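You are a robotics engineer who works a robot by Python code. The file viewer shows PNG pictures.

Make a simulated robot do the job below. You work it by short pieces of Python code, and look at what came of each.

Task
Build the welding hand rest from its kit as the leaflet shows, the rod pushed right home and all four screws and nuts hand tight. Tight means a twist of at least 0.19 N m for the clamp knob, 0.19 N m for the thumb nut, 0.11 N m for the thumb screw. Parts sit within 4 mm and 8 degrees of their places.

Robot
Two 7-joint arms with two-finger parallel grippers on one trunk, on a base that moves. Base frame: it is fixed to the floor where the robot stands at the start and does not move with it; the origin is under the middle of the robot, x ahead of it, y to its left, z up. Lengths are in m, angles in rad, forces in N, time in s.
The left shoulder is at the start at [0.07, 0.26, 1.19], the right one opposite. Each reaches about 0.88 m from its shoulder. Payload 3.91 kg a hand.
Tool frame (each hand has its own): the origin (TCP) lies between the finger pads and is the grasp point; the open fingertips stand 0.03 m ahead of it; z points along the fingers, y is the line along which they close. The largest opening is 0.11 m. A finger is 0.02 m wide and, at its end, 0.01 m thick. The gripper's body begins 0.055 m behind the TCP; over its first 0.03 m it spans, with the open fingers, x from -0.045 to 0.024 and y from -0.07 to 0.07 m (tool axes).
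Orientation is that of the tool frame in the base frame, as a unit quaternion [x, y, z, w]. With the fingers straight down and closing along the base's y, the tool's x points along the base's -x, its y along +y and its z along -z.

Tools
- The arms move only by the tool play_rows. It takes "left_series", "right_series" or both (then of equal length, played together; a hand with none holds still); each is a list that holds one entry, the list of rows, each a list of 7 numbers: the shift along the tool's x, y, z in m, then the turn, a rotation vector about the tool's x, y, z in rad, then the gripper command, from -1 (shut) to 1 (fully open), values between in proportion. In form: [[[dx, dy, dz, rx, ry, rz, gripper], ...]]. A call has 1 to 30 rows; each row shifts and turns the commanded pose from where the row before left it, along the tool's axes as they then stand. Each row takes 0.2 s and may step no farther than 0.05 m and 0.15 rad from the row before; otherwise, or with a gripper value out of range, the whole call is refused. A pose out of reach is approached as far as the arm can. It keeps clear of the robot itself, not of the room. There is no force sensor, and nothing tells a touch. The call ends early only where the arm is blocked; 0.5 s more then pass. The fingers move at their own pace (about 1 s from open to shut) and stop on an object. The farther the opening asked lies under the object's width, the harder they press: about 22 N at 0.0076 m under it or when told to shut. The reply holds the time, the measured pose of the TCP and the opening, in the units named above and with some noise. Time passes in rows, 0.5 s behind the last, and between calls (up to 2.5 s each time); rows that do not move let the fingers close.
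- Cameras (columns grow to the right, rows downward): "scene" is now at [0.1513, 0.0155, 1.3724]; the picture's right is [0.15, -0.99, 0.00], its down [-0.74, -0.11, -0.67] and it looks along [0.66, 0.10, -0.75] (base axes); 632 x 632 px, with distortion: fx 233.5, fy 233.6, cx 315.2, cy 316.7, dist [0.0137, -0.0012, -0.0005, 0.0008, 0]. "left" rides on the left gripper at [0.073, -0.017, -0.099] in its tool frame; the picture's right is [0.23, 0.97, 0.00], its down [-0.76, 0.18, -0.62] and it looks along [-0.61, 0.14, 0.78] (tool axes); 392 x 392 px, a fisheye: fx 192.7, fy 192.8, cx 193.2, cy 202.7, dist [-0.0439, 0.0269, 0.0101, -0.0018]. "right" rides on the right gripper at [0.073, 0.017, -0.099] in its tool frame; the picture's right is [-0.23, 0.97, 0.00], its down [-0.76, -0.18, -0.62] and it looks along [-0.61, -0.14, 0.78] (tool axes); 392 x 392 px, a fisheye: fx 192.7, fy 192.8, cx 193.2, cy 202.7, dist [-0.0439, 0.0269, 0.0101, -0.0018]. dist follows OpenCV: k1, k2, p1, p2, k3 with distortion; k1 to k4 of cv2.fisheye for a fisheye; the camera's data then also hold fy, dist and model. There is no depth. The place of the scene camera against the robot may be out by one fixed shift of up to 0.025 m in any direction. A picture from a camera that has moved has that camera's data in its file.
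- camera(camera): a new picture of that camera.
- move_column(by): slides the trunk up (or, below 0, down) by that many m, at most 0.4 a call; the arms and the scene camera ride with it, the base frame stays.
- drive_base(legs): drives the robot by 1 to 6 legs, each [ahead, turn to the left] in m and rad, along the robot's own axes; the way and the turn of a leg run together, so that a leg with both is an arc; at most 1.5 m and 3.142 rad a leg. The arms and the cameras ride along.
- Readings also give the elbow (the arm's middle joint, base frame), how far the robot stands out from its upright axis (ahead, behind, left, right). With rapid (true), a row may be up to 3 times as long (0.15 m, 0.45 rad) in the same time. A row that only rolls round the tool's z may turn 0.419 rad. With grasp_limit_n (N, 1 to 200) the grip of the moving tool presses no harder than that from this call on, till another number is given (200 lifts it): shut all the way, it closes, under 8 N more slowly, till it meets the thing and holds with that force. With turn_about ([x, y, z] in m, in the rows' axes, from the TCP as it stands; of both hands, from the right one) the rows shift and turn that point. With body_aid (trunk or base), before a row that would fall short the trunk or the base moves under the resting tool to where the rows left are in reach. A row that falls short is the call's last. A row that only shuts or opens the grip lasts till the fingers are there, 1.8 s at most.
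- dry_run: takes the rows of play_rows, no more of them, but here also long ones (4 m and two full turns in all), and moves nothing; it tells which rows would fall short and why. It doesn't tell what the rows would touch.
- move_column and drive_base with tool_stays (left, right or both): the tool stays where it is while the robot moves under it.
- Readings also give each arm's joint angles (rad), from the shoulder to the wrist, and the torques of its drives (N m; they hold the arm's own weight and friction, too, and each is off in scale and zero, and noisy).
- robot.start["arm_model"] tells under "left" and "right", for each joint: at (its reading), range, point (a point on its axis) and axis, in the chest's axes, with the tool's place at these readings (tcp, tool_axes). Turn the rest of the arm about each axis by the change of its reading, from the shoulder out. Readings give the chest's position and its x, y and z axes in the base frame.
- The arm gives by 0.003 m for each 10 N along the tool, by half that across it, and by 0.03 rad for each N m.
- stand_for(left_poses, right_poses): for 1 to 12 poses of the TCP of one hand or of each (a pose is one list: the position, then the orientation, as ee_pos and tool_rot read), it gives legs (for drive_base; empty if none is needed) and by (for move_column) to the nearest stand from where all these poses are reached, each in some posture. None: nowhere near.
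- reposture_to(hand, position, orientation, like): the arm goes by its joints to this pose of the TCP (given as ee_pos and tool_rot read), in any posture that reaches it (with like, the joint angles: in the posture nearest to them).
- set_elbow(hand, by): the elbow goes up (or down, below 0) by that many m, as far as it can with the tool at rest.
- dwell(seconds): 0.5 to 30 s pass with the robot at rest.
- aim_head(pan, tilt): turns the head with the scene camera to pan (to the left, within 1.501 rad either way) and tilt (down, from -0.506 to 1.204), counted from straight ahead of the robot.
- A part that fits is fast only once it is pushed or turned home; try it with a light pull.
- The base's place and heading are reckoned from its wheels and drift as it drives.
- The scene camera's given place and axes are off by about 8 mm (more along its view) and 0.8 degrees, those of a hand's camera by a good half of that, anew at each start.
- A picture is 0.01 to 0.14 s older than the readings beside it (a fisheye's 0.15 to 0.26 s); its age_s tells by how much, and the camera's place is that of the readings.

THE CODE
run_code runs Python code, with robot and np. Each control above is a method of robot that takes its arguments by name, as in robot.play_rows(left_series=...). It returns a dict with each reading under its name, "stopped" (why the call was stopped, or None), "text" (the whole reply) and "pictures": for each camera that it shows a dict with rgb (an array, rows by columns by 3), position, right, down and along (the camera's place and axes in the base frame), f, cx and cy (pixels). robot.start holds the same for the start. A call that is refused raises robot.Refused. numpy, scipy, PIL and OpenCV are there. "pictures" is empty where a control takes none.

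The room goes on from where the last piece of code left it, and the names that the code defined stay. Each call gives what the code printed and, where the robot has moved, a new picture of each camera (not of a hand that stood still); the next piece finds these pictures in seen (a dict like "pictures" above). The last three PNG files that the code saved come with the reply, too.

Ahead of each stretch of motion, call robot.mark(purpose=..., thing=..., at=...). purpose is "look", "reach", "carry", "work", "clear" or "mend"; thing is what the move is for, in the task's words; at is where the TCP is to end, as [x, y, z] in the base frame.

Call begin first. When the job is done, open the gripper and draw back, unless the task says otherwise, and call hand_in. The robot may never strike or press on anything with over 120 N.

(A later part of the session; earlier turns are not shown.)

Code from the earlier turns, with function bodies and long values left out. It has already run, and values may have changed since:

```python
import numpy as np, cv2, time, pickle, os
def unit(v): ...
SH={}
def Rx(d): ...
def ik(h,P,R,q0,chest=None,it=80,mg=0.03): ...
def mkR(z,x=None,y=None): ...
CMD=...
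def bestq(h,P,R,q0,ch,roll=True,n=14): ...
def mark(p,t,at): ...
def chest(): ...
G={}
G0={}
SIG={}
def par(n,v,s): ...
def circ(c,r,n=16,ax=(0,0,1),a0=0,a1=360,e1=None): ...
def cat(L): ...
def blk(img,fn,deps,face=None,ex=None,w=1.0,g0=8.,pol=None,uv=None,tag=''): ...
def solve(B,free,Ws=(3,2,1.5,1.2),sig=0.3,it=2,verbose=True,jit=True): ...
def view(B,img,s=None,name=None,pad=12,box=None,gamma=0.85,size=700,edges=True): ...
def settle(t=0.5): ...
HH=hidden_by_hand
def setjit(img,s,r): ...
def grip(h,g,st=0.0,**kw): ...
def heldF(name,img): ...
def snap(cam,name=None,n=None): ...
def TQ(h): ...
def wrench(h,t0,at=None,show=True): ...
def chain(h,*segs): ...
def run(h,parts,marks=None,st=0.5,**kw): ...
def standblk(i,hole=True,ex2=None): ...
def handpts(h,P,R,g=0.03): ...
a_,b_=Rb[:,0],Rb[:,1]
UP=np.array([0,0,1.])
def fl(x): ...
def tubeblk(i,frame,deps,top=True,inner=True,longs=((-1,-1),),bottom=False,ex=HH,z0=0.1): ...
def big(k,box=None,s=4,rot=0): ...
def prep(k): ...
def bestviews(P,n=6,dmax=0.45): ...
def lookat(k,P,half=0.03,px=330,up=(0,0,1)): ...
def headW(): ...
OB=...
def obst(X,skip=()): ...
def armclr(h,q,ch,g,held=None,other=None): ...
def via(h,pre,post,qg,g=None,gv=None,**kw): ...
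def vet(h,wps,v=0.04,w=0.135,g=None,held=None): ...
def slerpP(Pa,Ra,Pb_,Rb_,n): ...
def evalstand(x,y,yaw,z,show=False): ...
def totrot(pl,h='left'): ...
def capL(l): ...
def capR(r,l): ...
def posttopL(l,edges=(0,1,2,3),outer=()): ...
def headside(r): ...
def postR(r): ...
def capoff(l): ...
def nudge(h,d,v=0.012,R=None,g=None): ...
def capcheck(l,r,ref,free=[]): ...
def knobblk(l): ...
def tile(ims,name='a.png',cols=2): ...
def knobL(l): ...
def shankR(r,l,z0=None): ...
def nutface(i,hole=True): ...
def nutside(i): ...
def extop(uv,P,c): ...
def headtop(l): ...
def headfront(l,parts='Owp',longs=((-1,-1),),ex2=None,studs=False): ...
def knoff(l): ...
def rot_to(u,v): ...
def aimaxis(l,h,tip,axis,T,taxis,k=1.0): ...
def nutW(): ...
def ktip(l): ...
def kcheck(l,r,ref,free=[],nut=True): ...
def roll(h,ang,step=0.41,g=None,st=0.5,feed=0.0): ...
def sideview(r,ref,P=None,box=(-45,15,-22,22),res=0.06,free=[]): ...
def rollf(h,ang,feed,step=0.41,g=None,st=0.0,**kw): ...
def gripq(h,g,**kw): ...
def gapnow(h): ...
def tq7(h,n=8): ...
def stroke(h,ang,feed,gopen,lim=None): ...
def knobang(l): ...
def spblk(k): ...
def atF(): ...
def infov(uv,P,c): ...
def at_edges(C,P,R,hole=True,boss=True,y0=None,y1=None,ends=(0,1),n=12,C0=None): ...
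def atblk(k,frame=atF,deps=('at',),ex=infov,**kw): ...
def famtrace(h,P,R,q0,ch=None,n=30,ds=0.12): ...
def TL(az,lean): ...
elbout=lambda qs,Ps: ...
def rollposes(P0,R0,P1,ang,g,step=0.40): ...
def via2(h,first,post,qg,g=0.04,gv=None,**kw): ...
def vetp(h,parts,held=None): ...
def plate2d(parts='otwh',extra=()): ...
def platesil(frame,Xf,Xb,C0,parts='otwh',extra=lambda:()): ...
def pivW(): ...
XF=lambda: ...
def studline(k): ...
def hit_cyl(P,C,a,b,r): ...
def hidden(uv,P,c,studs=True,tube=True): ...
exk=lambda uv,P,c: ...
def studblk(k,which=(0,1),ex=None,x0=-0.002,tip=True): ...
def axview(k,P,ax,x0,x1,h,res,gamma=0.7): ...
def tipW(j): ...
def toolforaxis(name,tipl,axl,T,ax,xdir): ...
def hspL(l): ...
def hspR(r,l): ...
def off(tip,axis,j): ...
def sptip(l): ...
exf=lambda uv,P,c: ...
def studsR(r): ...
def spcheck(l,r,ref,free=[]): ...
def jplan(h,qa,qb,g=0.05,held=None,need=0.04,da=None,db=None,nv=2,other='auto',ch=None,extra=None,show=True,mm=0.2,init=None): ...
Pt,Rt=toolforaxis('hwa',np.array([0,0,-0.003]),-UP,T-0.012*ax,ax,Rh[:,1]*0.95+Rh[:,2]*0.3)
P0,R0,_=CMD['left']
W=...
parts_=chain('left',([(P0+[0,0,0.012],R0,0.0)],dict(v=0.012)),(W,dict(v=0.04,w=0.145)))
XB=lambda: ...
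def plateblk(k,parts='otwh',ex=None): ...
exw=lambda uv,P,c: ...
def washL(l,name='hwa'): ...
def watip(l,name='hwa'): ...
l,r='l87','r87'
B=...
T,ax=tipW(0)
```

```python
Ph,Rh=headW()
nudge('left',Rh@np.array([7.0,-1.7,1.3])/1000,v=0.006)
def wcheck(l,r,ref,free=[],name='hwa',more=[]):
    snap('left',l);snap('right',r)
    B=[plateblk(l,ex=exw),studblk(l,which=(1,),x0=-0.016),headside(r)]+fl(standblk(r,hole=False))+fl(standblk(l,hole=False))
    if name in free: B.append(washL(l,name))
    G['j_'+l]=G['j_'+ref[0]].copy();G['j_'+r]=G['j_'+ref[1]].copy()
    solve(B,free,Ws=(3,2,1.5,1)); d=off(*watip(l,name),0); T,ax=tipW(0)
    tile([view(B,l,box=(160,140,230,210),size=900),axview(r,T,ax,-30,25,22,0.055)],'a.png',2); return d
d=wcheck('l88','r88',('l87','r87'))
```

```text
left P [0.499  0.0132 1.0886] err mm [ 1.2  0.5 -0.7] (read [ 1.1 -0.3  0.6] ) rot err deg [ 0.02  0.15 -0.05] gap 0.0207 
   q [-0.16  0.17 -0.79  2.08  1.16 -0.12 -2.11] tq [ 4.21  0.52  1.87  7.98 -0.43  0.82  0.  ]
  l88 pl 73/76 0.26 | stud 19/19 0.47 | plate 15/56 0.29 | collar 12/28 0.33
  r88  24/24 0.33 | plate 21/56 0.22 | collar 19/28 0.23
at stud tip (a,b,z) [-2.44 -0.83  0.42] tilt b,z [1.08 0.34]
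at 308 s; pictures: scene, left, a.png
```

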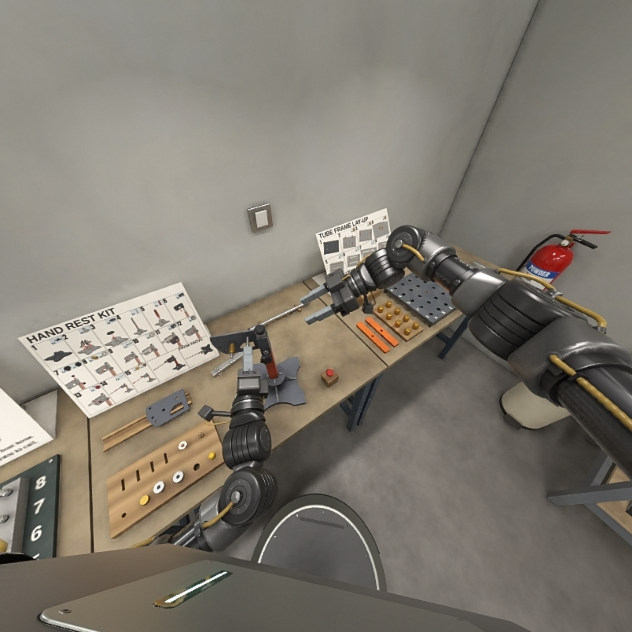

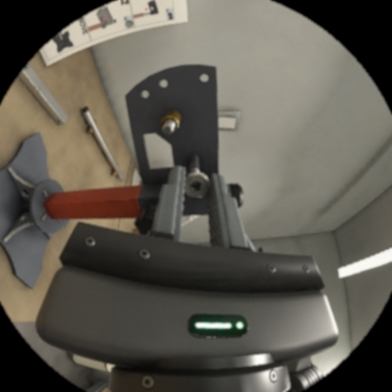

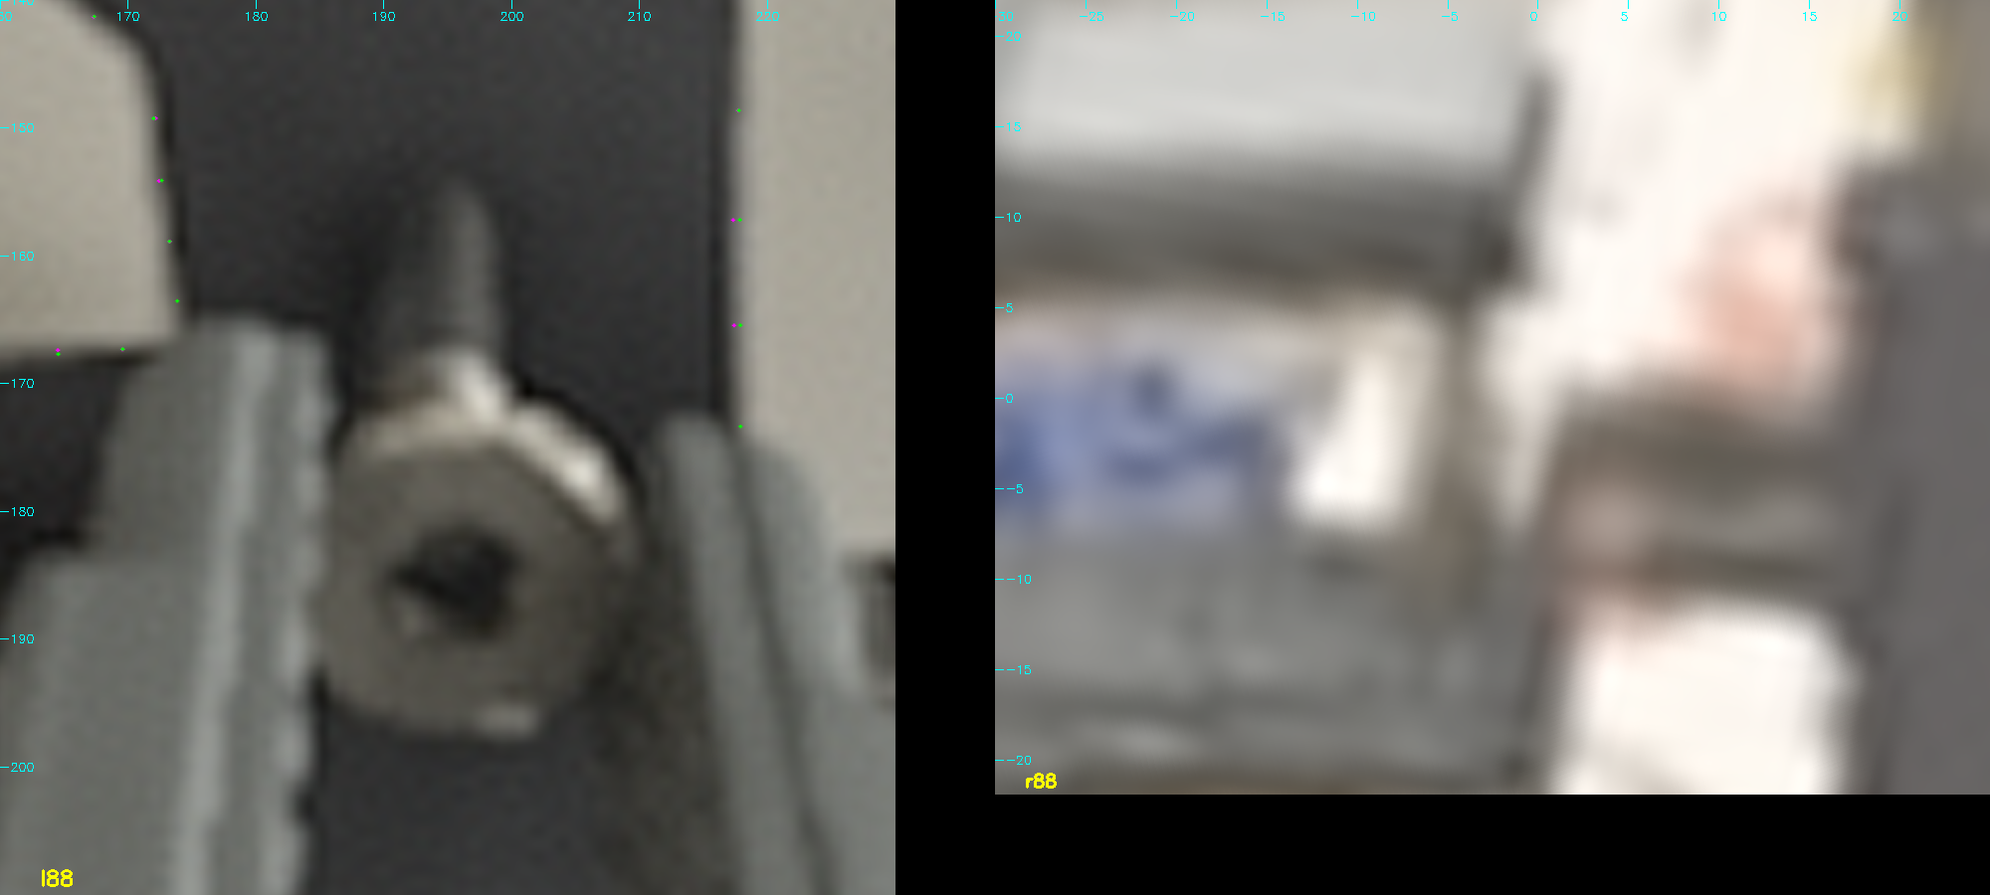

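```python
import inspect
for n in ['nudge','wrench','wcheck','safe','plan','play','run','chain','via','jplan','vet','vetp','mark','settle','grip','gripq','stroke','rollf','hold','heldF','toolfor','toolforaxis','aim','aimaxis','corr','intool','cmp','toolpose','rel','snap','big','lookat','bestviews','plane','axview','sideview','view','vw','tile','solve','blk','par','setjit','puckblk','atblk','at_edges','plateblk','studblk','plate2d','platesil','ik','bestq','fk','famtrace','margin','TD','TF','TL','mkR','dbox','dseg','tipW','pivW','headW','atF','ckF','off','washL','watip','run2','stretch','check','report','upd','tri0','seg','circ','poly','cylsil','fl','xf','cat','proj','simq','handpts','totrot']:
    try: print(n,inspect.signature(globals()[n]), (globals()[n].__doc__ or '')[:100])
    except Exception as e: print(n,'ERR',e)
print(ax, a_, b_)
print(CMD['left'])
```

```text
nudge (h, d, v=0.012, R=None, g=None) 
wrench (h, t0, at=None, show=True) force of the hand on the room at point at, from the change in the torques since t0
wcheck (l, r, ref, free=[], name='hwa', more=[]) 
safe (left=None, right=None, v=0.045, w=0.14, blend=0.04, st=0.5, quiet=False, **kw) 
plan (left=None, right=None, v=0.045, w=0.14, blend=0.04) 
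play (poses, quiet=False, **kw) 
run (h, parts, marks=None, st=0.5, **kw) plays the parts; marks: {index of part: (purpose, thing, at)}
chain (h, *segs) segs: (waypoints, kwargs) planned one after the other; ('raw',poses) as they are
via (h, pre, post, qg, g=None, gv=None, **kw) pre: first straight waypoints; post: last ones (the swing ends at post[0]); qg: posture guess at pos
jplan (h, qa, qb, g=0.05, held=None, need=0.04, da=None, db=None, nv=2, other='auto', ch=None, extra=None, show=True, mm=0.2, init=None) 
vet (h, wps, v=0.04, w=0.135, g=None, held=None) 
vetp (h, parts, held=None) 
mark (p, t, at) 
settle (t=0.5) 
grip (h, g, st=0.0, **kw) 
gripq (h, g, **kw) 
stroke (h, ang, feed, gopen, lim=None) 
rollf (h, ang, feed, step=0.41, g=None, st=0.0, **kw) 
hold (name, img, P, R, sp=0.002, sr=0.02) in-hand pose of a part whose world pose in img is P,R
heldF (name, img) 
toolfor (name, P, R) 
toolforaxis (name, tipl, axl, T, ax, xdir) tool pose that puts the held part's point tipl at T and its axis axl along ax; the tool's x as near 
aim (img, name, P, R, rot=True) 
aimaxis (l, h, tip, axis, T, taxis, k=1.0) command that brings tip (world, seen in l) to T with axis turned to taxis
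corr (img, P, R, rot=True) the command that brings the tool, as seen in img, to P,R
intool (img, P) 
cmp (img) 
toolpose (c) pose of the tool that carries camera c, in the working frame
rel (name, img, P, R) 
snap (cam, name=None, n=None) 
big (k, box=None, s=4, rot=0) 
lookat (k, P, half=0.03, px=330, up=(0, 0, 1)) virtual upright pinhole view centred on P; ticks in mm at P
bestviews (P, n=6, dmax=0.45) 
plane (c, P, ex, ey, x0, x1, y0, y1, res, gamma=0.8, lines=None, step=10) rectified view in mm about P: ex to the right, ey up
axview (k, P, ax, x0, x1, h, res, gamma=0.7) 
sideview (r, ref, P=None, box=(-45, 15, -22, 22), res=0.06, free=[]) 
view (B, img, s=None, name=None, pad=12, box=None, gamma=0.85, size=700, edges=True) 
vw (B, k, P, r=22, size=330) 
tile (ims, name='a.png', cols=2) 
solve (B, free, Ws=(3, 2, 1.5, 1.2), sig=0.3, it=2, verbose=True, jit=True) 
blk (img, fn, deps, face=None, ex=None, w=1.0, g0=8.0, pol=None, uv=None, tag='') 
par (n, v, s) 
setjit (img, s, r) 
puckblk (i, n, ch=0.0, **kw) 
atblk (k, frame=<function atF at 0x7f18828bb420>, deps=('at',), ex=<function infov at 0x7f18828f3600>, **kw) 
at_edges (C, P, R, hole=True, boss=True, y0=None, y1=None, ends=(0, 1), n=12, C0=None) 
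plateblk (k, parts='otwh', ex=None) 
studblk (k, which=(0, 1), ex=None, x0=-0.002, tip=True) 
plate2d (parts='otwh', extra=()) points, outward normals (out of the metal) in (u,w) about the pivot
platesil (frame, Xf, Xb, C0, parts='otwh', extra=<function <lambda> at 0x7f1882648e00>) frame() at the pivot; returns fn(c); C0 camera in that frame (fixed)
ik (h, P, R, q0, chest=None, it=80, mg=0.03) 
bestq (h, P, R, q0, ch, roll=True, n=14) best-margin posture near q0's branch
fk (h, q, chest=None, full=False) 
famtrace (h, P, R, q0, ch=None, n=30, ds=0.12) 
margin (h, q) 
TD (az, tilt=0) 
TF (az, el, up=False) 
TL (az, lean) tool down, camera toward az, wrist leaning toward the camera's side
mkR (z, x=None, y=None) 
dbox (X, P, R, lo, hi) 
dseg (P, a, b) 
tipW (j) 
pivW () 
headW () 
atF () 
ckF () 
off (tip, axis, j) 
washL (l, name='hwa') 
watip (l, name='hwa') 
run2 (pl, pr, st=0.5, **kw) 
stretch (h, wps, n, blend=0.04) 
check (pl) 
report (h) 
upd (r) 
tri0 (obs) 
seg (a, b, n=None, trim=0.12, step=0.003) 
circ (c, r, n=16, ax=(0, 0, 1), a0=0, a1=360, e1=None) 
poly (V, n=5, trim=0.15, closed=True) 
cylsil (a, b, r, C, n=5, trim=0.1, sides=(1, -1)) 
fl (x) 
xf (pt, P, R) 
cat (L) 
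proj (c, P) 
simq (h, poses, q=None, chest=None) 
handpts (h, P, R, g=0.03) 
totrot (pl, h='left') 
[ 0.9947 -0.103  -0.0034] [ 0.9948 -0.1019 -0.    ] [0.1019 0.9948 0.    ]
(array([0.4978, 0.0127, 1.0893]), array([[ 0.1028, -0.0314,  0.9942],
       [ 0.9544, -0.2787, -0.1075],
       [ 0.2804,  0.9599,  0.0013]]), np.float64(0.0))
at 308 s; pictures: none, as the robot has not moved
```

```python
t0=TQ['left'].copy() if isinstance(TQ,dict) else TQ
print(type(TQ), t0)
d=ax*0.007+b_*0.0005-UP*0.0004
mark('carry','first nylon washer',CMD['left'][0]+d)
nudge('left',d,v=0.008)
settle()
wrench('left',t0)
snap('left','l89');snap('right','r89')
d_=wcheck('l89','r89',('l88','r88'))
```

```text
<class 'function'> <function TQ at 0x7f1882b46700>
left P [0.5069 0.0127 1.0892] err mm [2.1 0.2 0.3] (read [ 2.2 -0.6  0. ] ) rot err deg [0.01 0.15 0.05] gap 0.0207 
   q [-0.14  0.18 -0.78  2.08  1.16 -0.14 -2.1 ] tq [ 5.9   0.24  2.13  9.07 -0.56  1.16 -0.05]
Traceback (most recent call last):
  File "code205", line 7, in <module>
    wrench('left',t0)
    ~~~~~~^^^^^^^^^^^
TypeError: unsupported operand type(s) for -: 'float' and 'function'
at 309 s; pictures: scene, left
```

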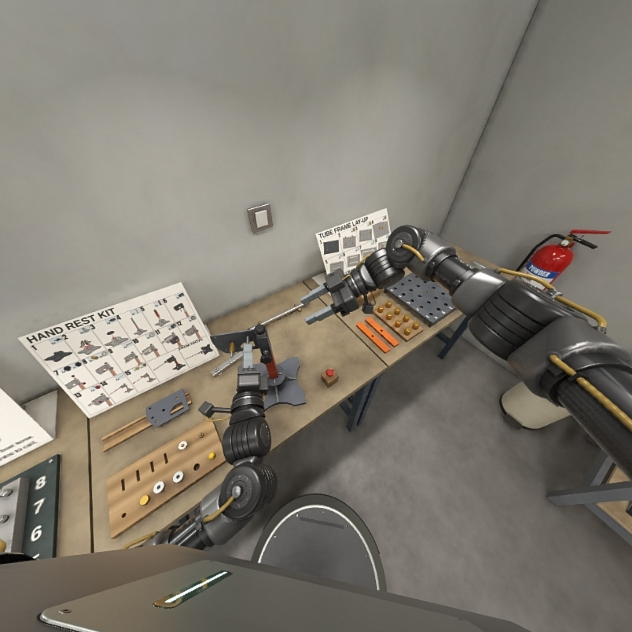

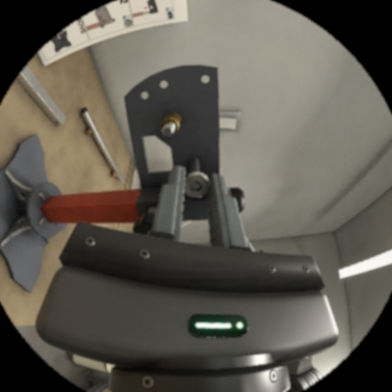

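```python
snap('left','l89');snap('right','r89')
d_=wcheck('l89','r89',('l88','r88'))
print(TQ('left'))
print({k:type(v) for k,v in SH['l88'].items()})
```

```text
l89 pl 72/76 0.35 | stud 19/19 0.67 | plate 13/56 0.32 | collar 12/28 0.42
  r89  23/24 0.28 | plate 21/56 0.22 | collar 21/28 0.20
at stud tip (a,b,z) [ 3.6  -0.24 -0.01] tilt b,z [1.24 0.48]
[ 6.12  0.1   2.2   9.06 -0.59  1.18 -0.03]
{'position': <class 'numpy.ndarray'>, 'right': <class 'numpy.ndarray'>, 'down': <class 'numpy.ndarray'>, 'along': <class 'numpy.ndarray'>, 'f': <class 'float'>, 'cx': <class 'float'>, 'cy': <class 'float'>, 'fy': <class 'float'>, 'dist': <class 'numpy.ndarray'>, 'model': <class 'str'>, 'age_s': <class 'float'>, 'rgb': <class 'numpy.ndarray'>, 'cam': <class 'str'>, 'sd': <class 'numpy.ndarray'>, 'ST': <class 'dict'>, 'CMD': <class 'dict'>, 'epoch': <class 'int'>, 'name': <class 'str'>, 'nom': <class 'dict'>, 'cam0': <class 'dict'>, '_nR': <class 'numpy.ndarray'>, '_C': <class 'numpy.ndarray'>, '_spl': <class 'numpy.ndarray'>}
at 309 s; pictures: a.png
```

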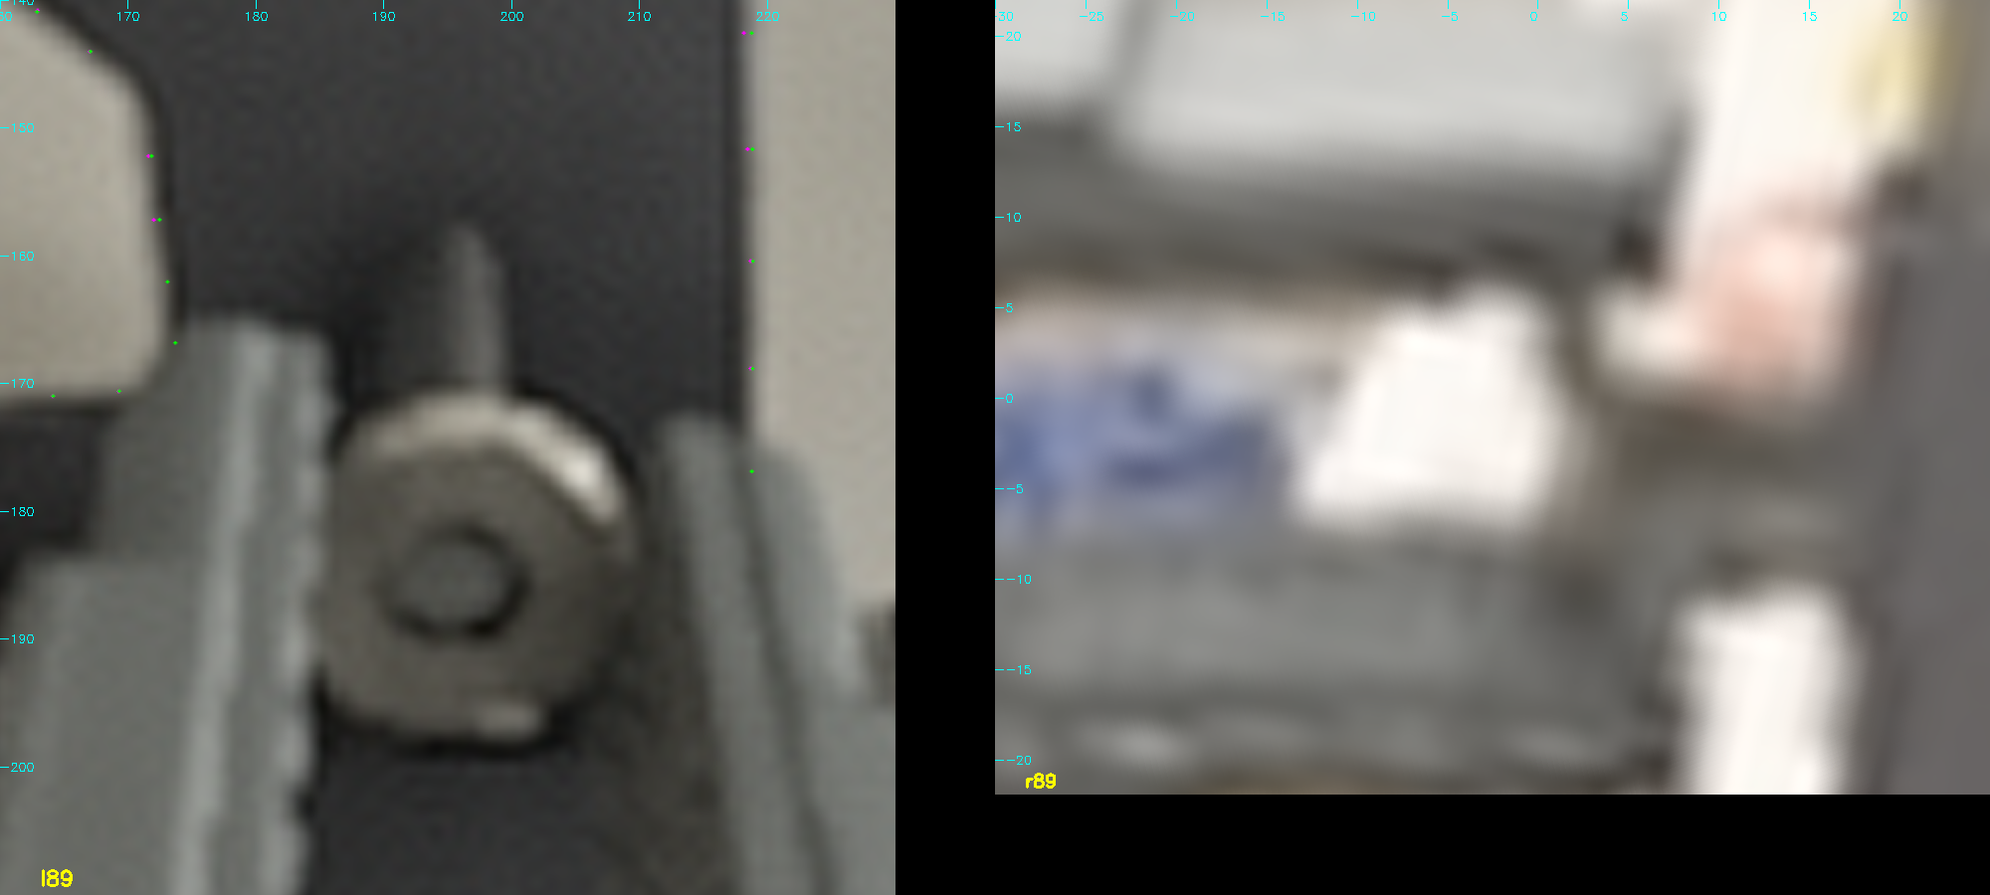

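```python
print(SH['l88']['ST'].keys())
t0=TQ('left')
P,R=pivW(); axp=R[:,0]; print('stud axis',axp,'ax',ax)
d=axp*0.034+b_*0.0002
mark('carry','first nylon washer',CMD['left'][0]+d)
nudge('left',d,v=0.022)
settle()
wrench('left',t0)
snap('left','l90');snap('right','r90')
tile([big('l90',(140,120,250,230),7),sideview('r90','r88',box=(-10,55,-22,22))])
```

```text
dict_keys(['stopped', 'text', 'clock', 'left_ee_pos', 'left_tool_rot', 'left_finger_gap', 'left_joint angles', 'left_joint torques', 'left_elbow', 'right_ee_pos', 'right_tool_rot', 'right_finger_gap', 'right_joint angles', 'right_joint torques', 'right_elbow', 'trunk travel left (down, up)', 'robot x, y, heading', 'stands out', 'chest position', 'chest axes', 'head pan, tilt', "left joints allow a turn about the tool's z of", 'left hand out of reach, approached as far as the arm can', "right joints allow a turn about the tool's z of", 'taken'])
stud axis [ 0.9947 -0.103  -0.0034] ax [ 0.9947 -0.103  -0.0034]
left P [0.5405 0.0093 1.0879] err mm [ 1.8  0.1 -0.8] (read [ 3.3 -0.4 -0.9] ) rot err deg [0.03 0.08 0.03] gap 0.0206 
   q [-0.07  0.19 -0.73  2.01  1.12 -0.2  -2.05] tq [ 6.3   0.29  2.3   8.28 -0.31  0.84 -0.03]
   push N [ 2.4  0.2 -2.1] Nm [ 0.01 -0.01  0.05] dtq [ 0.43  0.25  0.38 -1.    0.27 -0.36 -0.01]
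at 311 s; pictures: scene, left, a.png
```

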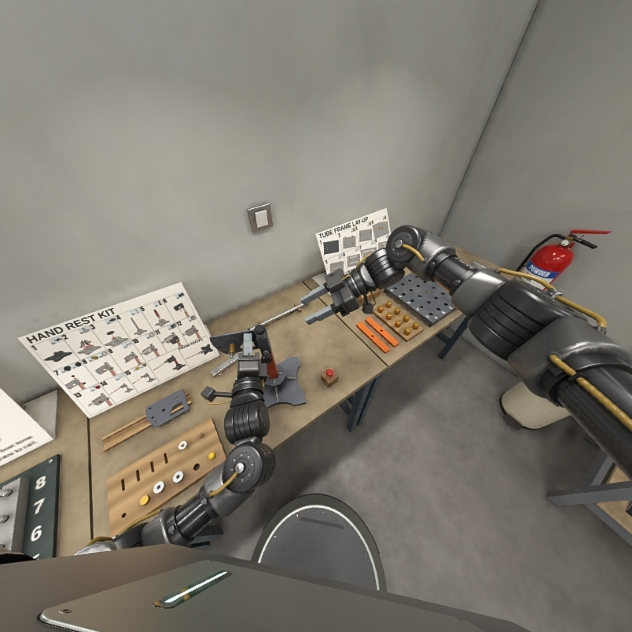

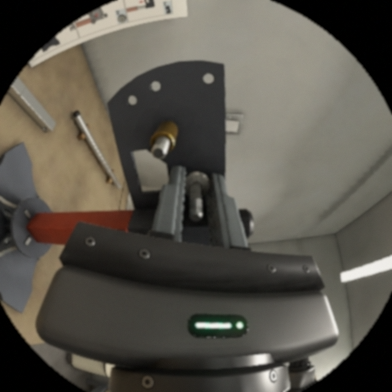

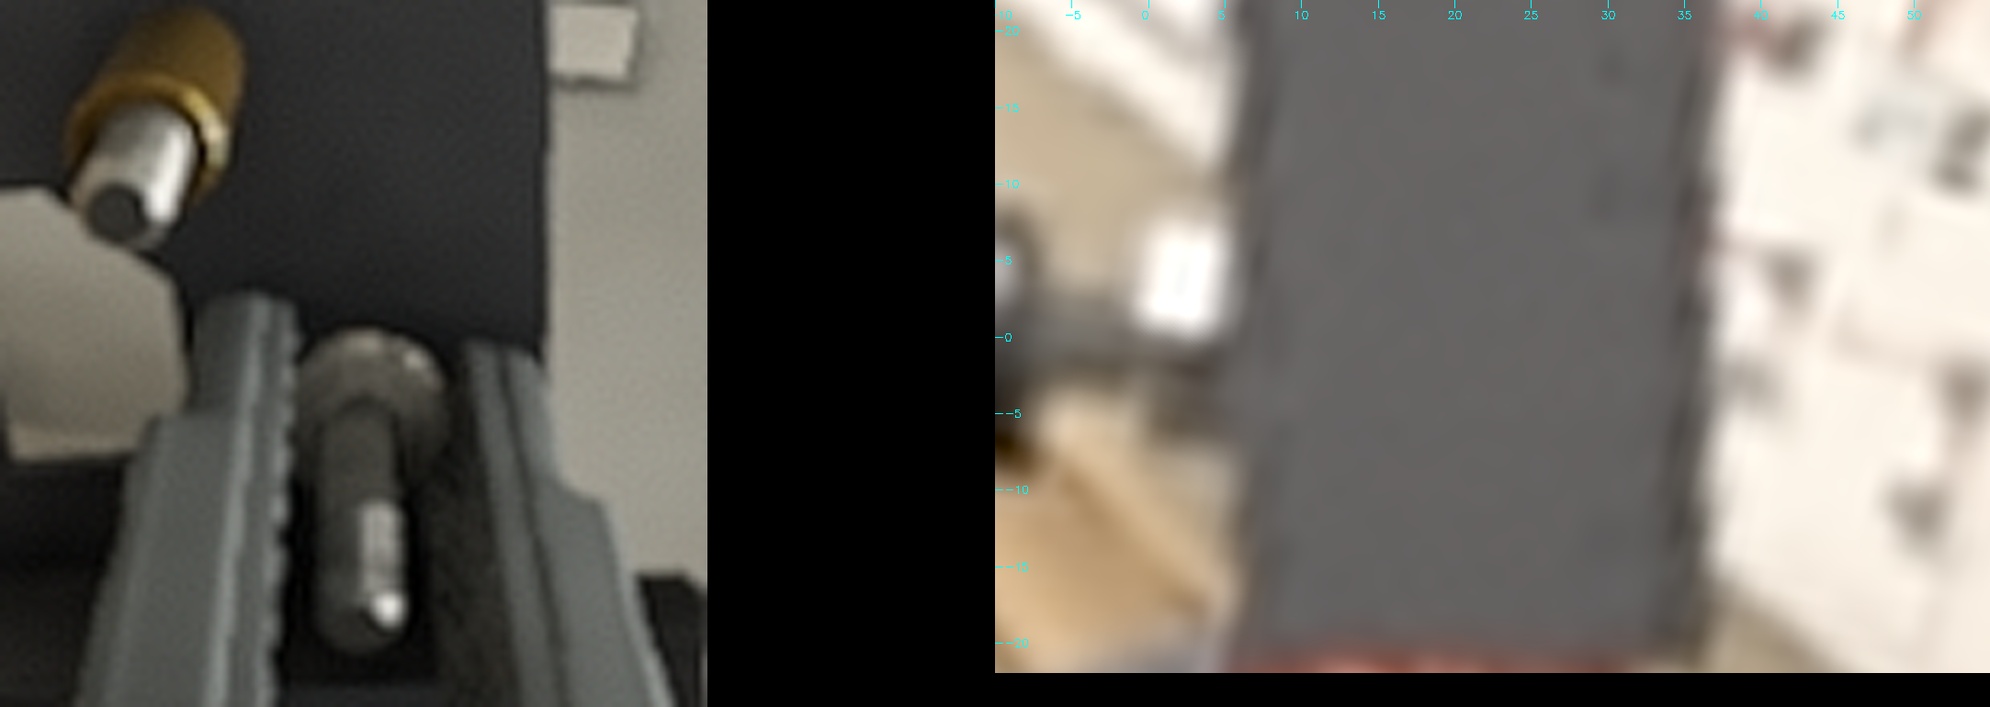

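```python
print(OB.keys())
Pa,Ra=atF(); print(Pa,Ra)
Pm=Pa+Ra@np.array([0,0.068,0])
print(bestviews(Pm,n=8,dmax=0.5))
for k in OB: 
    print(k, type(OB[k]))
import dis
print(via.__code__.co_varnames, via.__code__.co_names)
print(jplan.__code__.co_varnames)
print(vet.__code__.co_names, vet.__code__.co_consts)
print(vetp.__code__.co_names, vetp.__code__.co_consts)
tile([lookat('l90',Pm,0.11,500),lookat('r90',Pm,0.11,500)])
```

```text
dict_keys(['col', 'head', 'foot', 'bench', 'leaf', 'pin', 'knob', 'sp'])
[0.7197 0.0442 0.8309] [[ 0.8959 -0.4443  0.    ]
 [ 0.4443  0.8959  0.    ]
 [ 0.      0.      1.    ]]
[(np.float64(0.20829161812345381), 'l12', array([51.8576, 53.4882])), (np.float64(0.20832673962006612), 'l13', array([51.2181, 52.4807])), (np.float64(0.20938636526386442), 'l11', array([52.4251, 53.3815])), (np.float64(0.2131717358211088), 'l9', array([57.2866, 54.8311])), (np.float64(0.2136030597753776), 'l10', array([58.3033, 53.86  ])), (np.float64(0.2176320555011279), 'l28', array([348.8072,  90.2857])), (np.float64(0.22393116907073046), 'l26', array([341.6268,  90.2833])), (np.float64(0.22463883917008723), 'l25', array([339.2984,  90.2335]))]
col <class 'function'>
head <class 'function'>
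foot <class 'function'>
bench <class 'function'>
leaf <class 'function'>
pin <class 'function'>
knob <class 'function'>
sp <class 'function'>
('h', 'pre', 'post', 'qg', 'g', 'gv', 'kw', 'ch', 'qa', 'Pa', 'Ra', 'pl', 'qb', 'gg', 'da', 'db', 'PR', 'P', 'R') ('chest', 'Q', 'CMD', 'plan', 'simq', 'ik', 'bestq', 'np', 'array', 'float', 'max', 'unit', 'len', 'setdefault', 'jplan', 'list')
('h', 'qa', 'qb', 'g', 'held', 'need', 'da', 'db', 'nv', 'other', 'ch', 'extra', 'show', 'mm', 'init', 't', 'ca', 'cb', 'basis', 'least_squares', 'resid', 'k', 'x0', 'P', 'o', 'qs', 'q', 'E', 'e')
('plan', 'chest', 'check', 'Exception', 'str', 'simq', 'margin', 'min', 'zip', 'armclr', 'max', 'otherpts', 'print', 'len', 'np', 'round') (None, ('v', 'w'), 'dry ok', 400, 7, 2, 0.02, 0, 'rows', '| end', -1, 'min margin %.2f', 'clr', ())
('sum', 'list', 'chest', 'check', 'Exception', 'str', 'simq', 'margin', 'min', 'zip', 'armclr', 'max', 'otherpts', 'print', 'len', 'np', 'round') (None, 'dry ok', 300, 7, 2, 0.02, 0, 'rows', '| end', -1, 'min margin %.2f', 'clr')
at 311 s; pictures: a.png
```

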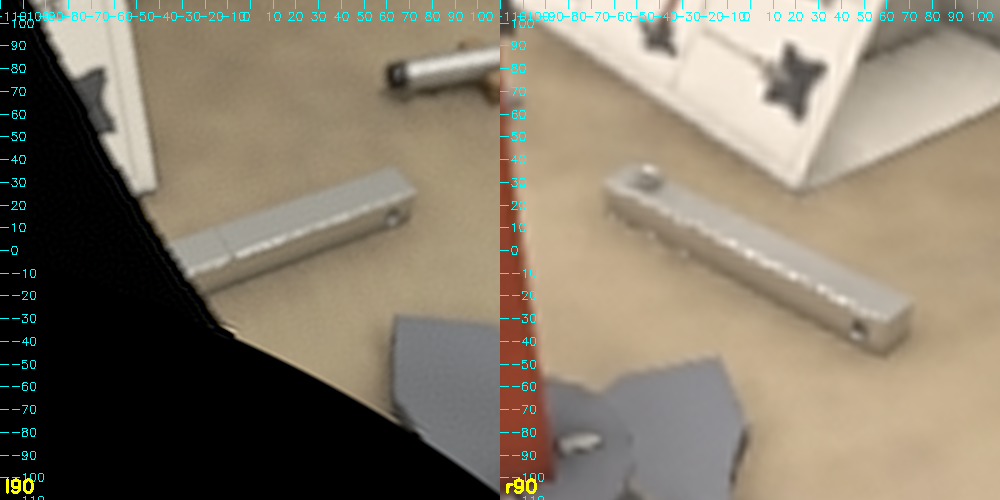

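```python
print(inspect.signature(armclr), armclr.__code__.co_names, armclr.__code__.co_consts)
Pp,Rp=pivW(); print(Pp,Rp)
print(TL(0,20))
def atgrip(P,R,lean,u=0.104,w=-0.003):
    # fingertip centre at (u,w) in the tube's frame; wrist leans toward the boss end, camera on the pivot side
    s,c=np.sin(np.radians(lean)),np.cos(np.radians(lean))
    z=np.array([0,-s,-c]); x=np.array([0,-c,s]); Rl=mkR(z,x=x)
    tip=np.array([0,u,w]); return P+R@(tip-0.030*z), R@Rl
ch=chest()
for lean in (0,10,15,20,25,30,35):
    P,R=atgrip(Pa,Ra,lean)
    q=bestq('left',P,R,np.array([0.5,1.05,-1.3,2.0,-1.1,-0.7,-1.3]),ch)
    print(lean,'pick',P,q)
    q_=q[0] if isinstance(q,tuple) else q
    try: print('   ',armclr('left',q_,0.04,ch))
    except Exception as e: print(e)
```

```text
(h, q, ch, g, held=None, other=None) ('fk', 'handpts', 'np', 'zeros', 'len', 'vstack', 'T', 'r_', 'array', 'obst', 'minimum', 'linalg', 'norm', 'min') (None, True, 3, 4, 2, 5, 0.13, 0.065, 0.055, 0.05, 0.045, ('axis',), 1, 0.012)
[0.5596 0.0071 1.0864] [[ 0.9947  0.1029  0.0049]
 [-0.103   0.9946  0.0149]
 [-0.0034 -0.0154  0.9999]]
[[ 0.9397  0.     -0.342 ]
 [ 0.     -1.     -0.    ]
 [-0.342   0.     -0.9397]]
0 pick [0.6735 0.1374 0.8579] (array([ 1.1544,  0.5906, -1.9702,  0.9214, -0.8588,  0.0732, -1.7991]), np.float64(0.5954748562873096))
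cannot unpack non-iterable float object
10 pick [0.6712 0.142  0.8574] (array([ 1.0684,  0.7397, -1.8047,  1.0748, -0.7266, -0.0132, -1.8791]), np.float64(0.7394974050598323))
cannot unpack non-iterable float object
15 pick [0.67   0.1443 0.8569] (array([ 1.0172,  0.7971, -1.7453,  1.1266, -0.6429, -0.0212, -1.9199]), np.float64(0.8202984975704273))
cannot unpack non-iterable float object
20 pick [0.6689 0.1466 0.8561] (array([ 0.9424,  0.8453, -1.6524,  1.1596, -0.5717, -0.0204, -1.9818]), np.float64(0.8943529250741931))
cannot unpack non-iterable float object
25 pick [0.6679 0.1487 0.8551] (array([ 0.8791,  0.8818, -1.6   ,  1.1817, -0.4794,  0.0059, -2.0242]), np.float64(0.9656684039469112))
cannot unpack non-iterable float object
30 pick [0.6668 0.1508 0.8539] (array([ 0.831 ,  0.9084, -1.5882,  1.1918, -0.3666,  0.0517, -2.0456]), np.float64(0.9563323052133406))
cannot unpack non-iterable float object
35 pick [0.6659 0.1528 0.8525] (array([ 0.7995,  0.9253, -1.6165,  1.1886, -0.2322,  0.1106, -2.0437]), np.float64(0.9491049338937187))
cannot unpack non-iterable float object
at 311 s; pictures: none, as the robot has not moved
```

```python
def athome(back=0.0,tilt=0.0):
    P,R=pivW(); return P+R@np.array([XAT-back,0,0]), R@Rx(tilt)
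print((Pp-headW()[0])@headW()[1], (tipW(0)-Pp)@Rp)
XAT=((tipW(0)-Pp)@Rp)[0]+0.0452-0.003-0.0097
print('XAT',XAT)
def obs_by(X):
    return {k:round(float(np.min(f(X)))*1000) for k,f in OB.items()}
for lean in (0,10,15,20,25,30,35):
    P,R=atgrip(Pa,Ra,lean)
    q,m=bestq('left',P,R,np.array([0.5,1.05,-1.3,2.0,-1.1,-0.7,-1.3]),ch)
    print(lean,'pick',q,round(m,2),armclr('left',q,ch,0.04))
    P2,R2=atgrip(*athome(0.045),lean)
    for g in ([1.9,0.46,-2.05,1.84,-1.18,0.18,-1.3],q):
        q2,m2=bestq('left',P2,R2,np.array(g),ch)
        print('    place',P2,q2,round(m2,2),armclr('left',q2,ch,0.02))
```

```text
[-0.      0.0387  0.0617] [[-0.0321  0.0003  0.0008]
 [ 0.4478 -0.048  -1.0892]]
XAT [0.0004 0.0328 0.0333]
0 pick [ 1.1544  0.5906 -1.9702  0.9214 -0.8588  0.0732 -1.7991] 0.6 (np.float64(-0.03212345397040417), array([0.6735, 0.1374, 0.8579]), array([[ 0.4443, -0.8959,  0.    ],
       [-0.8959, -0.4443,  0.0001],
       [ 0.    ,  0.    , -1.    ]]))
Traceback (most recent call last):
  File "code210", line 12, in <module>
    P2,R2=atgrip(*athome(0.045),lean)
                  ~~~~~~^^^^^^^
  File "code210", line 2, in athome
    P,R=pivW(); return P+R@np.array([XAT-back,0,0]), R@Rx(tilt)
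                           ~~~~~~~~^^^^^^^^^^^^^^^^
ValueError: setting an array element with a sequence. The requested array has an inhomogeneous shape after 1 dimensions. The detected shape was (3,) + inhomogeneous part.
at 311 s; pictures: none, as the robot has not moved
```

```python
XAT=0.0005
print(tipW(0),tipW(1))
for lean in (0,10,15,20,25,30,35):
    P,R=atgrip(Pa,Ra,lean)
    q,m=bestq('left',P,R,np.array([0.5,1.05,-1.3,2.0,-1.1,-0.7,-1.3]),ch)
    print(lean,'pick',q,round(m,2),armclr('left',q,ch,0.04)[0])
    P2,R2=atgrip(*athome(0.045),lean)
    for g in ([1.9,0.46,-2.05,1.84,-1.18,0.18,-1.3],q):
        q2,m2=bestq('left',P2,R2,np.array(g),ch)
        print('    place',P2,q2,round(m2,2),armclr('left',q2,ch,0.02)[0])
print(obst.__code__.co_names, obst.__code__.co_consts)
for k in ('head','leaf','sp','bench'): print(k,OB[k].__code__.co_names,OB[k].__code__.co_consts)
```

```text
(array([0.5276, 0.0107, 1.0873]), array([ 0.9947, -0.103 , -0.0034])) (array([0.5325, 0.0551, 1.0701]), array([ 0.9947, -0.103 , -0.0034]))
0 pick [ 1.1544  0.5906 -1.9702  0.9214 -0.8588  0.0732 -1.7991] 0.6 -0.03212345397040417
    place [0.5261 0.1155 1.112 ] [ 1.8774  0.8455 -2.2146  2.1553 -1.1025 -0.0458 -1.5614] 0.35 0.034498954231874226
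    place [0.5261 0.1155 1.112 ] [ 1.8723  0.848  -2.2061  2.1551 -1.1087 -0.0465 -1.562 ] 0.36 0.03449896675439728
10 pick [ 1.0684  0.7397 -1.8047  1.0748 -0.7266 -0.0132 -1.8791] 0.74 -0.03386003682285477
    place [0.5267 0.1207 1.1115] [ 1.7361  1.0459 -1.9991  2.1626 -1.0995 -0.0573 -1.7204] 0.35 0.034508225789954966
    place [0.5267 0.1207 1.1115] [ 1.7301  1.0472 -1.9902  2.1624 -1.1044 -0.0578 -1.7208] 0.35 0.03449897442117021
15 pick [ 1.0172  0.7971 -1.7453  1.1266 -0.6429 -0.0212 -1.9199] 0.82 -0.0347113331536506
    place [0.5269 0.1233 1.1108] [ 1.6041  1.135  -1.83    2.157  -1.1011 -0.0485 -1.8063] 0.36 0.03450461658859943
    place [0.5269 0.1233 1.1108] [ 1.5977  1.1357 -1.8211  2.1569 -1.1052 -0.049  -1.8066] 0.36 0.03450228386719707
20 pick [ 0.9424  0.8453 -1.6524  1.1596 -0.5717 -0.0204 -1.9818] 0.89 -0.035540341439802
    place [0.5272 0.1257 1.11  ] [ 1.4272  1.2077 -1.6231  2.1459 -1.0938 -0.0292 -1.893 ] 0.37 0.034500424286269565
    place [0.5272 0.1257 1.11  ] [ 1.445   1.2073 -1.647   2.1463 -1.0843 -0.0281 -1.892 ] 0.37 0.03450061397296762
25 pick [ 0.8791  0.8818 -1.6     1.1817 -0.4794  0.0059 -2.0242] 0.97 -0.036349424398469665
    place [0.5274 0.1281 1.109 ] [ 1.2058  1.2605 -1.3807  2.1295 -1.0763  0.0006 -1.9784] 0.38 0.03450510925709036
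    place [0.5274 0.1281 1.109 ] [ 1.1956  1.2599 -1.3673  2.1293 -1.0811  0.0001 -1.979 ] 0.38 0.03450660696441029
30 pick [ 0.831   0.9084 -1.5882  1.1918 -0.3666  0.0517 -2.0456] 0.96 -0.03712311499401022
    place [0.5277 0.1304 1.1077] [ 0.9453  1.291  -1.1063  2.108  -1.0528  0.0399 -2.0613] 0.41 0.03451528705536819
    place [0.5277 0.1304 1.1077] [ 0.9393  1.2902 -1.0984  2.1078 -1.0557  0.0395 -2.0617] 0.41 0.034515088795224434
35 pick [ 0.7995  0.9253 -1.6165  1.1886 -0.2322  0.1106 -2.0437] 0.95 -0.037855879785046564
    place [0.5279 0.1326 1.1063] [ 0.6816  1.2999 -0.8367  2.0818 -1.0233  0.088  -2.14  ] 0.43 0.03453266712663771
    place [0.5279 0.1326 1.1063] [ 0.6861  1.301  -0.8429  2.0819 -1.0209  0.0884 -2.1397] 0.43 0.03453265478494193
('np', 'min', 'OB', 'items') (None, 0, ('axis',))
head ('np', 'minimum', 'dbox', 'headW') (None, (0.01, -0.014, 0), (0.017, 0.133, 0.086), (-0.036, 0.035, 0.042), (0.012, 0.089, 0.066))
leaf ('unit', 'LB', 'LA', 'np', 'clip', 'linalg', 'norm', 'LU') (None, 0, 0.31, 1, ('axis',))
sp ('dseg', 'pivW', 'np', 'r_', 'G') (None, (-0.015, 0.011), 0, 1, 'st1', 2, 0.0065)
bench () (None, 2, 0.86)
at 311 s; pictures: none, as the robot has not moved
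```

```python
def clrby(h,q,g=0.04,held=None,skip=('bench',)):
    global OB
    S=dict(OB); out={}
    try:
        for k in S:
            if k in skip: continue
            OB.clear(); OB[k]=S[k]
            out[k]=int(round(1000*armclr(h,q,chest(),g,held)[0]))
    finally:
        OB.clear(); OB.update(S)
    return out
for lean in (0,10,15,20,25,30):
    P,R=atgrip(Pa,Ra,lean)
    q,m=bestq('left',P,R,np.array([0.5,1.05,-1.3,2.0,-1.1,-0.7,-1.3]),ch)
    print(lean,'pick',clrby('left',q))
    q,_=ik('left',P+UP*0.15,R,q,ch)[:2]
    print('      +15cm',clrby('left',q))
print(handpts('left',np.zeros(3),np.eye(3),0.04))
print(ik('left',P,R,q,ch))
```

```text
0 pick {'col': 118, 'head': 41, 'foot': 85, 'leaf': 32, 'pin': 297, 'knob': 142, 'sp': 77}
      +15cm {'col': 118, 'head': 37, 'foot': 148, 'leaf': 101, 'pin': 351, 'knob': 119, 'sp': 52}
10 pick {'col': 128, 'head': 52, 'foot': 97, 'leaf': 32, 'pin': 308, 'knob': 154, 'sp': 92}
      +15cm {'col': 128, 'head': 26, 'foot': 149, 'leaf': 102, 'pin': 352, 'knob': 127, 'sp': 56}
15 pick {'col': 134, 'head': 59, 'foot': 104, 'leaf': 33, 'pin': 314, 'knob': 160, 'sp': 102}
      +15cm {'col': 134, 'head': 25, 'foot': 150, 'leaf': 103, 'pin': 352, 'knob': 132, 'sp': 59}
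20 pick {'col': 140, 'head': 69, 'foot': 110, 'leaf': 33, 'pin': 320, 'knob': 165, 'sp': 114}
      +15cm {'col': 140, 'head': 26, 'foot': 151, 'leaf': 103, 'pin': 352, 'knob': 137, 'sp': 63}
25 pick {'col': 145, 'head': 81, 'foot': 116, 'leaf': 33, 'pin': 325, 'knob': 169, 'sp': 119}
      +15cm {'col': 145, 'head': 27, 'foot': 151, 'leaf': 103, 'pin': 353, 'knob': 142, 'sp': 68}
30 pick {'col': 151, 'head': 84, 'foot': 121, 'leaf': 34, 'pin': 330, 'knob': 174, 'sp': 120}
      +15cm {'col': 151, 'head': 31, 'foot': 152, 'leaf': 102, 'pin': 353, 'knob': 147, 'sp': 73}
[[-0.01  -0.03   0.03 ]
 [-0.01  -0.03  -0.01 ]
 [-0.01  -0.03  -0.05 ]
 [-0.01   0.03   0.03 ]
 [-0.01   0.03  -0.01 ]
 [-0.01   0.03  -0.05 ]
 [ 0.01  -0.03   0.03 ]
 [ 0.01  -0.03  -0.01 ]
 [ 0.01  -0.03  -0.05 ]
 [ 0.01   0.03   0.03 ]
 [ 0.01   0.03  -0.01 ]
 [ 0.01   0.03  -0.05 ]
 [-0.045 -0.07  -0.055]
 [-0.045 -0.07  -0.085]
 [-0.045  0.    -0.055]
 [-0.045  0.    -0.085]
 [-0.045  0.07  -0.055]
 [-0.045  0.07  -0.085]
 [ 0.024 -0.07  -0.055]
 [ 0.024 -0.07  -0.085]
 [ 0.024  0.    -0.055]
 [ 0.024  0.    -0.085]
 [ 0.024  0.07  -0.055]
 [ 0.024  0.07  -0.085]
 [ 0.106 -0.047 -0.08 ]
 [ 0.106 -0.047 -0.13 ]
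 [ 0.106  0.013 -0.08 ]
 [ 0.106  0.013 -0.13 ]]
(array([ 0.8351,  0.9085, -1.5967,  1.1923, -0.3624,  0.0528, -2.0415]), np.float64(1.8077202804370359e-07))
at 311 s; pictures: none, as the robot has not moved
```

```python
LEAN=20
Pg,Rg=atgrip(Pa,Ra,LEAN)
Pc,Rc_,_=CMD['left']
Pfin=Pc+axp*0.003
OB['bench']=lambda X: X[:,2]-0.86
pre=[(Pfin-axp*0.062,Rc_,0.034,0.02)]
hov=Pg-Rg[:,2]*0.035
post=[(Pg-Rg[:,2]*0.085,Rg,0.042,0.03),(hov,Rg,0.042)]
qg=np.array([0.9424,0.8453,-1.6524,1.1596,-0.5717,-0.0204,-1.9818])
for init in (None,[(0.45,0.12,1.05),(0.54,0.21,0.99)]):
    try:
        W=via('left',pre,post,qg,g=0.04,need=0.04,**({'init':init} if init else {}))
        print(len(W))
        for w in W: print(np.round(w[0],3),np.round(w[1][:,2],2),np.round(w[1][:,0],2),w[2:])
        vet('left',W)
    except Exception as e:
        import traceback; traceback.print_exc()
```

```text
[-0.2   0.16 -0.81  2.12  1.17 -0.08 -2.14] m 0.29 clr 0.014 [0.48  0.015 1.089] [ 0.99 -0.11  0.  ]
   [-0.18  0.49 -1.08  2.11  1.25 -0.05 -2.12] m 0.21 clr 0.047 [0.451 0.041 1.057] [ 0.94 -0.33  0.02]
   [-0.09  0.79 -1.33  2.1   1.26 -0.04 -2.1 ] m 0.21 clr 0.071 [0.439 0.082 1.032] [ 0.84 -0.54 -0.04]
   [ 0.12  1.05 -1.55  2.09  1.11 -0.07 -2.08] m 0.35 clr 0.069 [0.457 0.109 1.024] [ 0.69 -0.71 -0.16]
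   [ 0.44  1.25 -1.73  2.08  0.81 -0.14 -2.06] m 0.43 clr 0.046 [0.498 0.127 1.023] [ 0.55 -0.76 -0.34]
   [ 0.77  1.34 -1.84  2.03  0.42 -0.2  -2.02] m 0.49 clr 0.043 [0.545 0.15  1.016] [ 0.47 -0.7  -0.54]
   [ 0.98  1.32 -1.86  1.9   0.04 -0.2  -1.98] m 0.61 clr 0.048 [0.59  0.172 0.993] [ 0.39 -0.59 -0.71]
   [ 1.08  1.2  -1.82  1.7  -0.31 -0.15 -1.93] m 0.75 clr 0.055 [0.63  0.18  0.961] [ 0.29 -0.45 -0.84]
   [ 1.11  1.04 -1.74  1.47 -0.65 -0.08 -1.87] m 0.82 clr 0.044 [0.656 0.173 0.936] [ 0.15 -0.31 -0.94]
18
[0.48  0.015 1.089] [ 0.99 -0.11  0.  ] [0.1  0.95 0.28] (0.034, 0.02)
[0.465 0.025 1.074] [ 0.98 -0.22  0.02] [0.19 0.89 0.4 ] (None, 0.01)
[0.451 0.041 1.057] [ 0.94 -0.33  0.02] [0.27 0.81 0.52] (None, 0.01)
[0.441 0.062 1.043] [ 0.9  -0.44 -0.01] [0.34 0.69 0.63] (None, 0.01)
[0.439 0.082 1.032] [ 0.84 -0.54 -0.04] [0.4  0.56 0.73] (None, 0.01)
[0.444 0.098 1.026] [ 0.77 -0.63 -0.1 ] [0.44 0.41 0.8 ] (None, 0.01)
[0.457 0.109 1.024] [ 0.69 -0.71 -0.16] [0.45 0.24 0.86] (None, 0.01)
[0.476 0.118 1.024] [ 0.61 -0.75 -0.25] [0.45 0.07 0.89] (None, 0.01)
[0.498 0.127 1.023] [ 0.55 -0.76 -0.34] [ 0.42 -0.1   0.9 ] (None, 0.01)
[0.521 0.138 1.021] [ 0.5  -0.75 -0.44] [ 0.39 -0.26  0.88] (None, 0.01)
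[0.545 0.15  1.016] [ 0.47 -0.7  -0.54] [ 0.36 -0.4   0.84] (None, 0.01)
[0.568 0.162 1.007] [ 0.43 -0.65 -0.62] [ 0.34 -0.53  0.78] (None, 0.01)
[0.59  0.172 0.993] [ 0.39 -0.59 -0.71] [ 0.33 -0.63  0.71] (None, 0.01)
[0.611 0.178 0.977] [ 0.35 -0.52 -0.78] [ 0.34 -0.71  0.62] (None, 0.01)
[0.63  0.18  0.961] [ 0.29 -0.45 -0.84] [ 0.35 -0.77  0.53] (None, 0.01)
[0.645 0.178 0.947] [ 0.23 -0.38 -0.9 ] [ 0.38 -0.81  0.44] (None, 0.01)
[0.656 0.173 0.936] [ 0.15 -0.31 -0.94] [ 0.42 -0.84  0.34] (0.042, 0.03)
[0.664 0.157 0.889] [ 0.15 -0.31 -0.94] [ 0.42 -0.84  0.34] (0.042,)
23 rows dry ok | end [ 0.67  0.88 -1.01  1.24 -0.89 -0.23 -2.21] min margin 0.30 clr [-0.01  0.    0.02  0.04  0.05  0.06  0.07  0.07  0.07  0.07  0.06  0.06  0.05  0.04  0.04  0.04  0.05  0.04  0.05  0.05  0.04  0.01 -0.  ]
   [-0.2   0.16 -0.81  2.12  1.17 -0.08 -2.14] m 0.29 clr 0.014 [0.48  0.015 1.089] [ 0.99 -0.11  0.  ]
   [-0.2   0.48 -1.02  2.15  1.21 -0.14 -2.06] m 0.26 clr 0.042 [0.455 0.041 1.056] [ 0.94 -0.33 -0.05]
   [-0.15  0.77 -1.21  2.16  1.17 -0.18 -1.97] m 0.30 clr 0.061 [0.443 0.075 1.03 ] [ 0.84 -0.52 -0.15]
   [-0.    1.02 -1.34  2.14  0.98 -0.18 -1.87] m 0.37 clr 0.061 [0.457 0.096 1.02 ] [ 0.69 -0.68 -0.23]
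   [ 0.24  1.21 -1.42  2.07  0.64 -0.15 -1.78] m 0.44 clr 0.049 [0.494 0.108 1.015] [ 0.52 -0.78 -0.36]
   [ 0.51  1.31 -1.47  1.97  0.24 -0.1  -1.71] m 0.55 clr 0.043 [0.543 0.135 1.002] [ 0.39 -0.75 -0.54]
   [ 0.75  1.29 -1.54  1.82 -0.11 -0.08 -1.71] m 0.69 clr 0.055 [0.587 0.164 0.979] [ 0.3  -0.63 -0.71]
   [ 0.94  1.19 -1.64  1.65 -0.4  -0.07 -1.78] m 0.86 clr 0.049 [0.622 0.174 0.95 ] [ 0.22 -0.48 -0.85]
   [ 1.11  1.04 -1.74  1.47 -0.65 -0.08 -1.87] m 0.82 clr 0.044 [0.656 0.173 0.936] [ 0.15 -0.31 -0.94]
18
[0.48  0.015 1.089] [ 0.99 -0.11  0.  ] [0.1  0.95 0.28] (0.034, 0.02)
[0.467 0.025 1.073] [ 0.97 -0.22 -0.02] [0.21 0.91 0.36] (None, 0.01)
[0.455 0.041 1.056] [ 0.94 -0.33 -0.05] [0.32 0.84 0.43] (None, 0.01)
[0.446 0.058 1.041] [ 0.9  -0.43 -0.1 ] [0.42 0.76 0.5 ] (None, 0.01)
[0.443 0.075 1.03 ] [ 0.84 -0.52 -0.15] [0.5  0.65 0.57] (None, 0.01)
[0.446 0.088 1.023] [ 0.78 -0.6  -0.19] [0.57 0.53 0.63] (None, 0.01)
[0.457 0.096 1.02 ] [ 0.69 -0.68 -0.23] [0.61 0.39 0.69] (None, 0.01)
[0.474 0.101 1.018] [ 0.6  -0.74 -0.29] [0.63 0.23 0.74] (None, 0.01)
[0.494 0.108 1.015] [ 0.52 -0.78 -0.36] [0.63 0.07 0.77] (None, 0.01)
[0.518 0.12  1.009] [ 0.44 -0.78 -0.45] [ 0.62 -0.09  0.78] (None, 0.01)
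[0.543 0.135 1.002] [ 0.39 -0.75 -0.54] [ 0.6  -0.24  0.76] (None, 0.01)
[0.567 0.151 0.992] [ 0.34 -0.69 -0.63] [ 0.59 -0.37  0.72] (None, 0.01)
[0.587 0.164 0.979] [ 0.3  -0.63 -0.71] [ 0.58 -0.48  0.66] (None, 0.01)
[0.605 0.171 0.964] [ 0.26 -0.56 -0.79] [ 0.55 -0.58  0.6 ] (None, 0.01)
[0.622 0.174 0.95 ] [ 0.22 -0.48 -0.85] [ 0.52 -0.68  0.52] (None, 0.01)
[0.638 0.174 0.94 ] [ 0.18 -0.4  -0.9 ] [ 0.47 -0.76  0.44] (None, 0.01)
[0.656 0.173 0.936] [ 0.15 -0.31 -0.94] [ 0.42 -0.84  0.34] (0.042, 0.03)
[0.664 0.157 0.889] [ 0.15 -0.31 -0.94] [ 0.42 -0.84  0.34] (0.042,)
22 rows dry ok | end [ 0.71  0.9  -1.1   1.25 -0.86 -0.2  -2.17] min margin 0.30 clr [-0.01  0.    0.03  0.04  0.05  0.06  0.06  0.06  0.06  0.06  0.05  0.05  0.04  0.04  0.04  0.06  0.06  0.05  0.05  0.04  0.01 -0.  ]
at 311 s; pictures: scene
```

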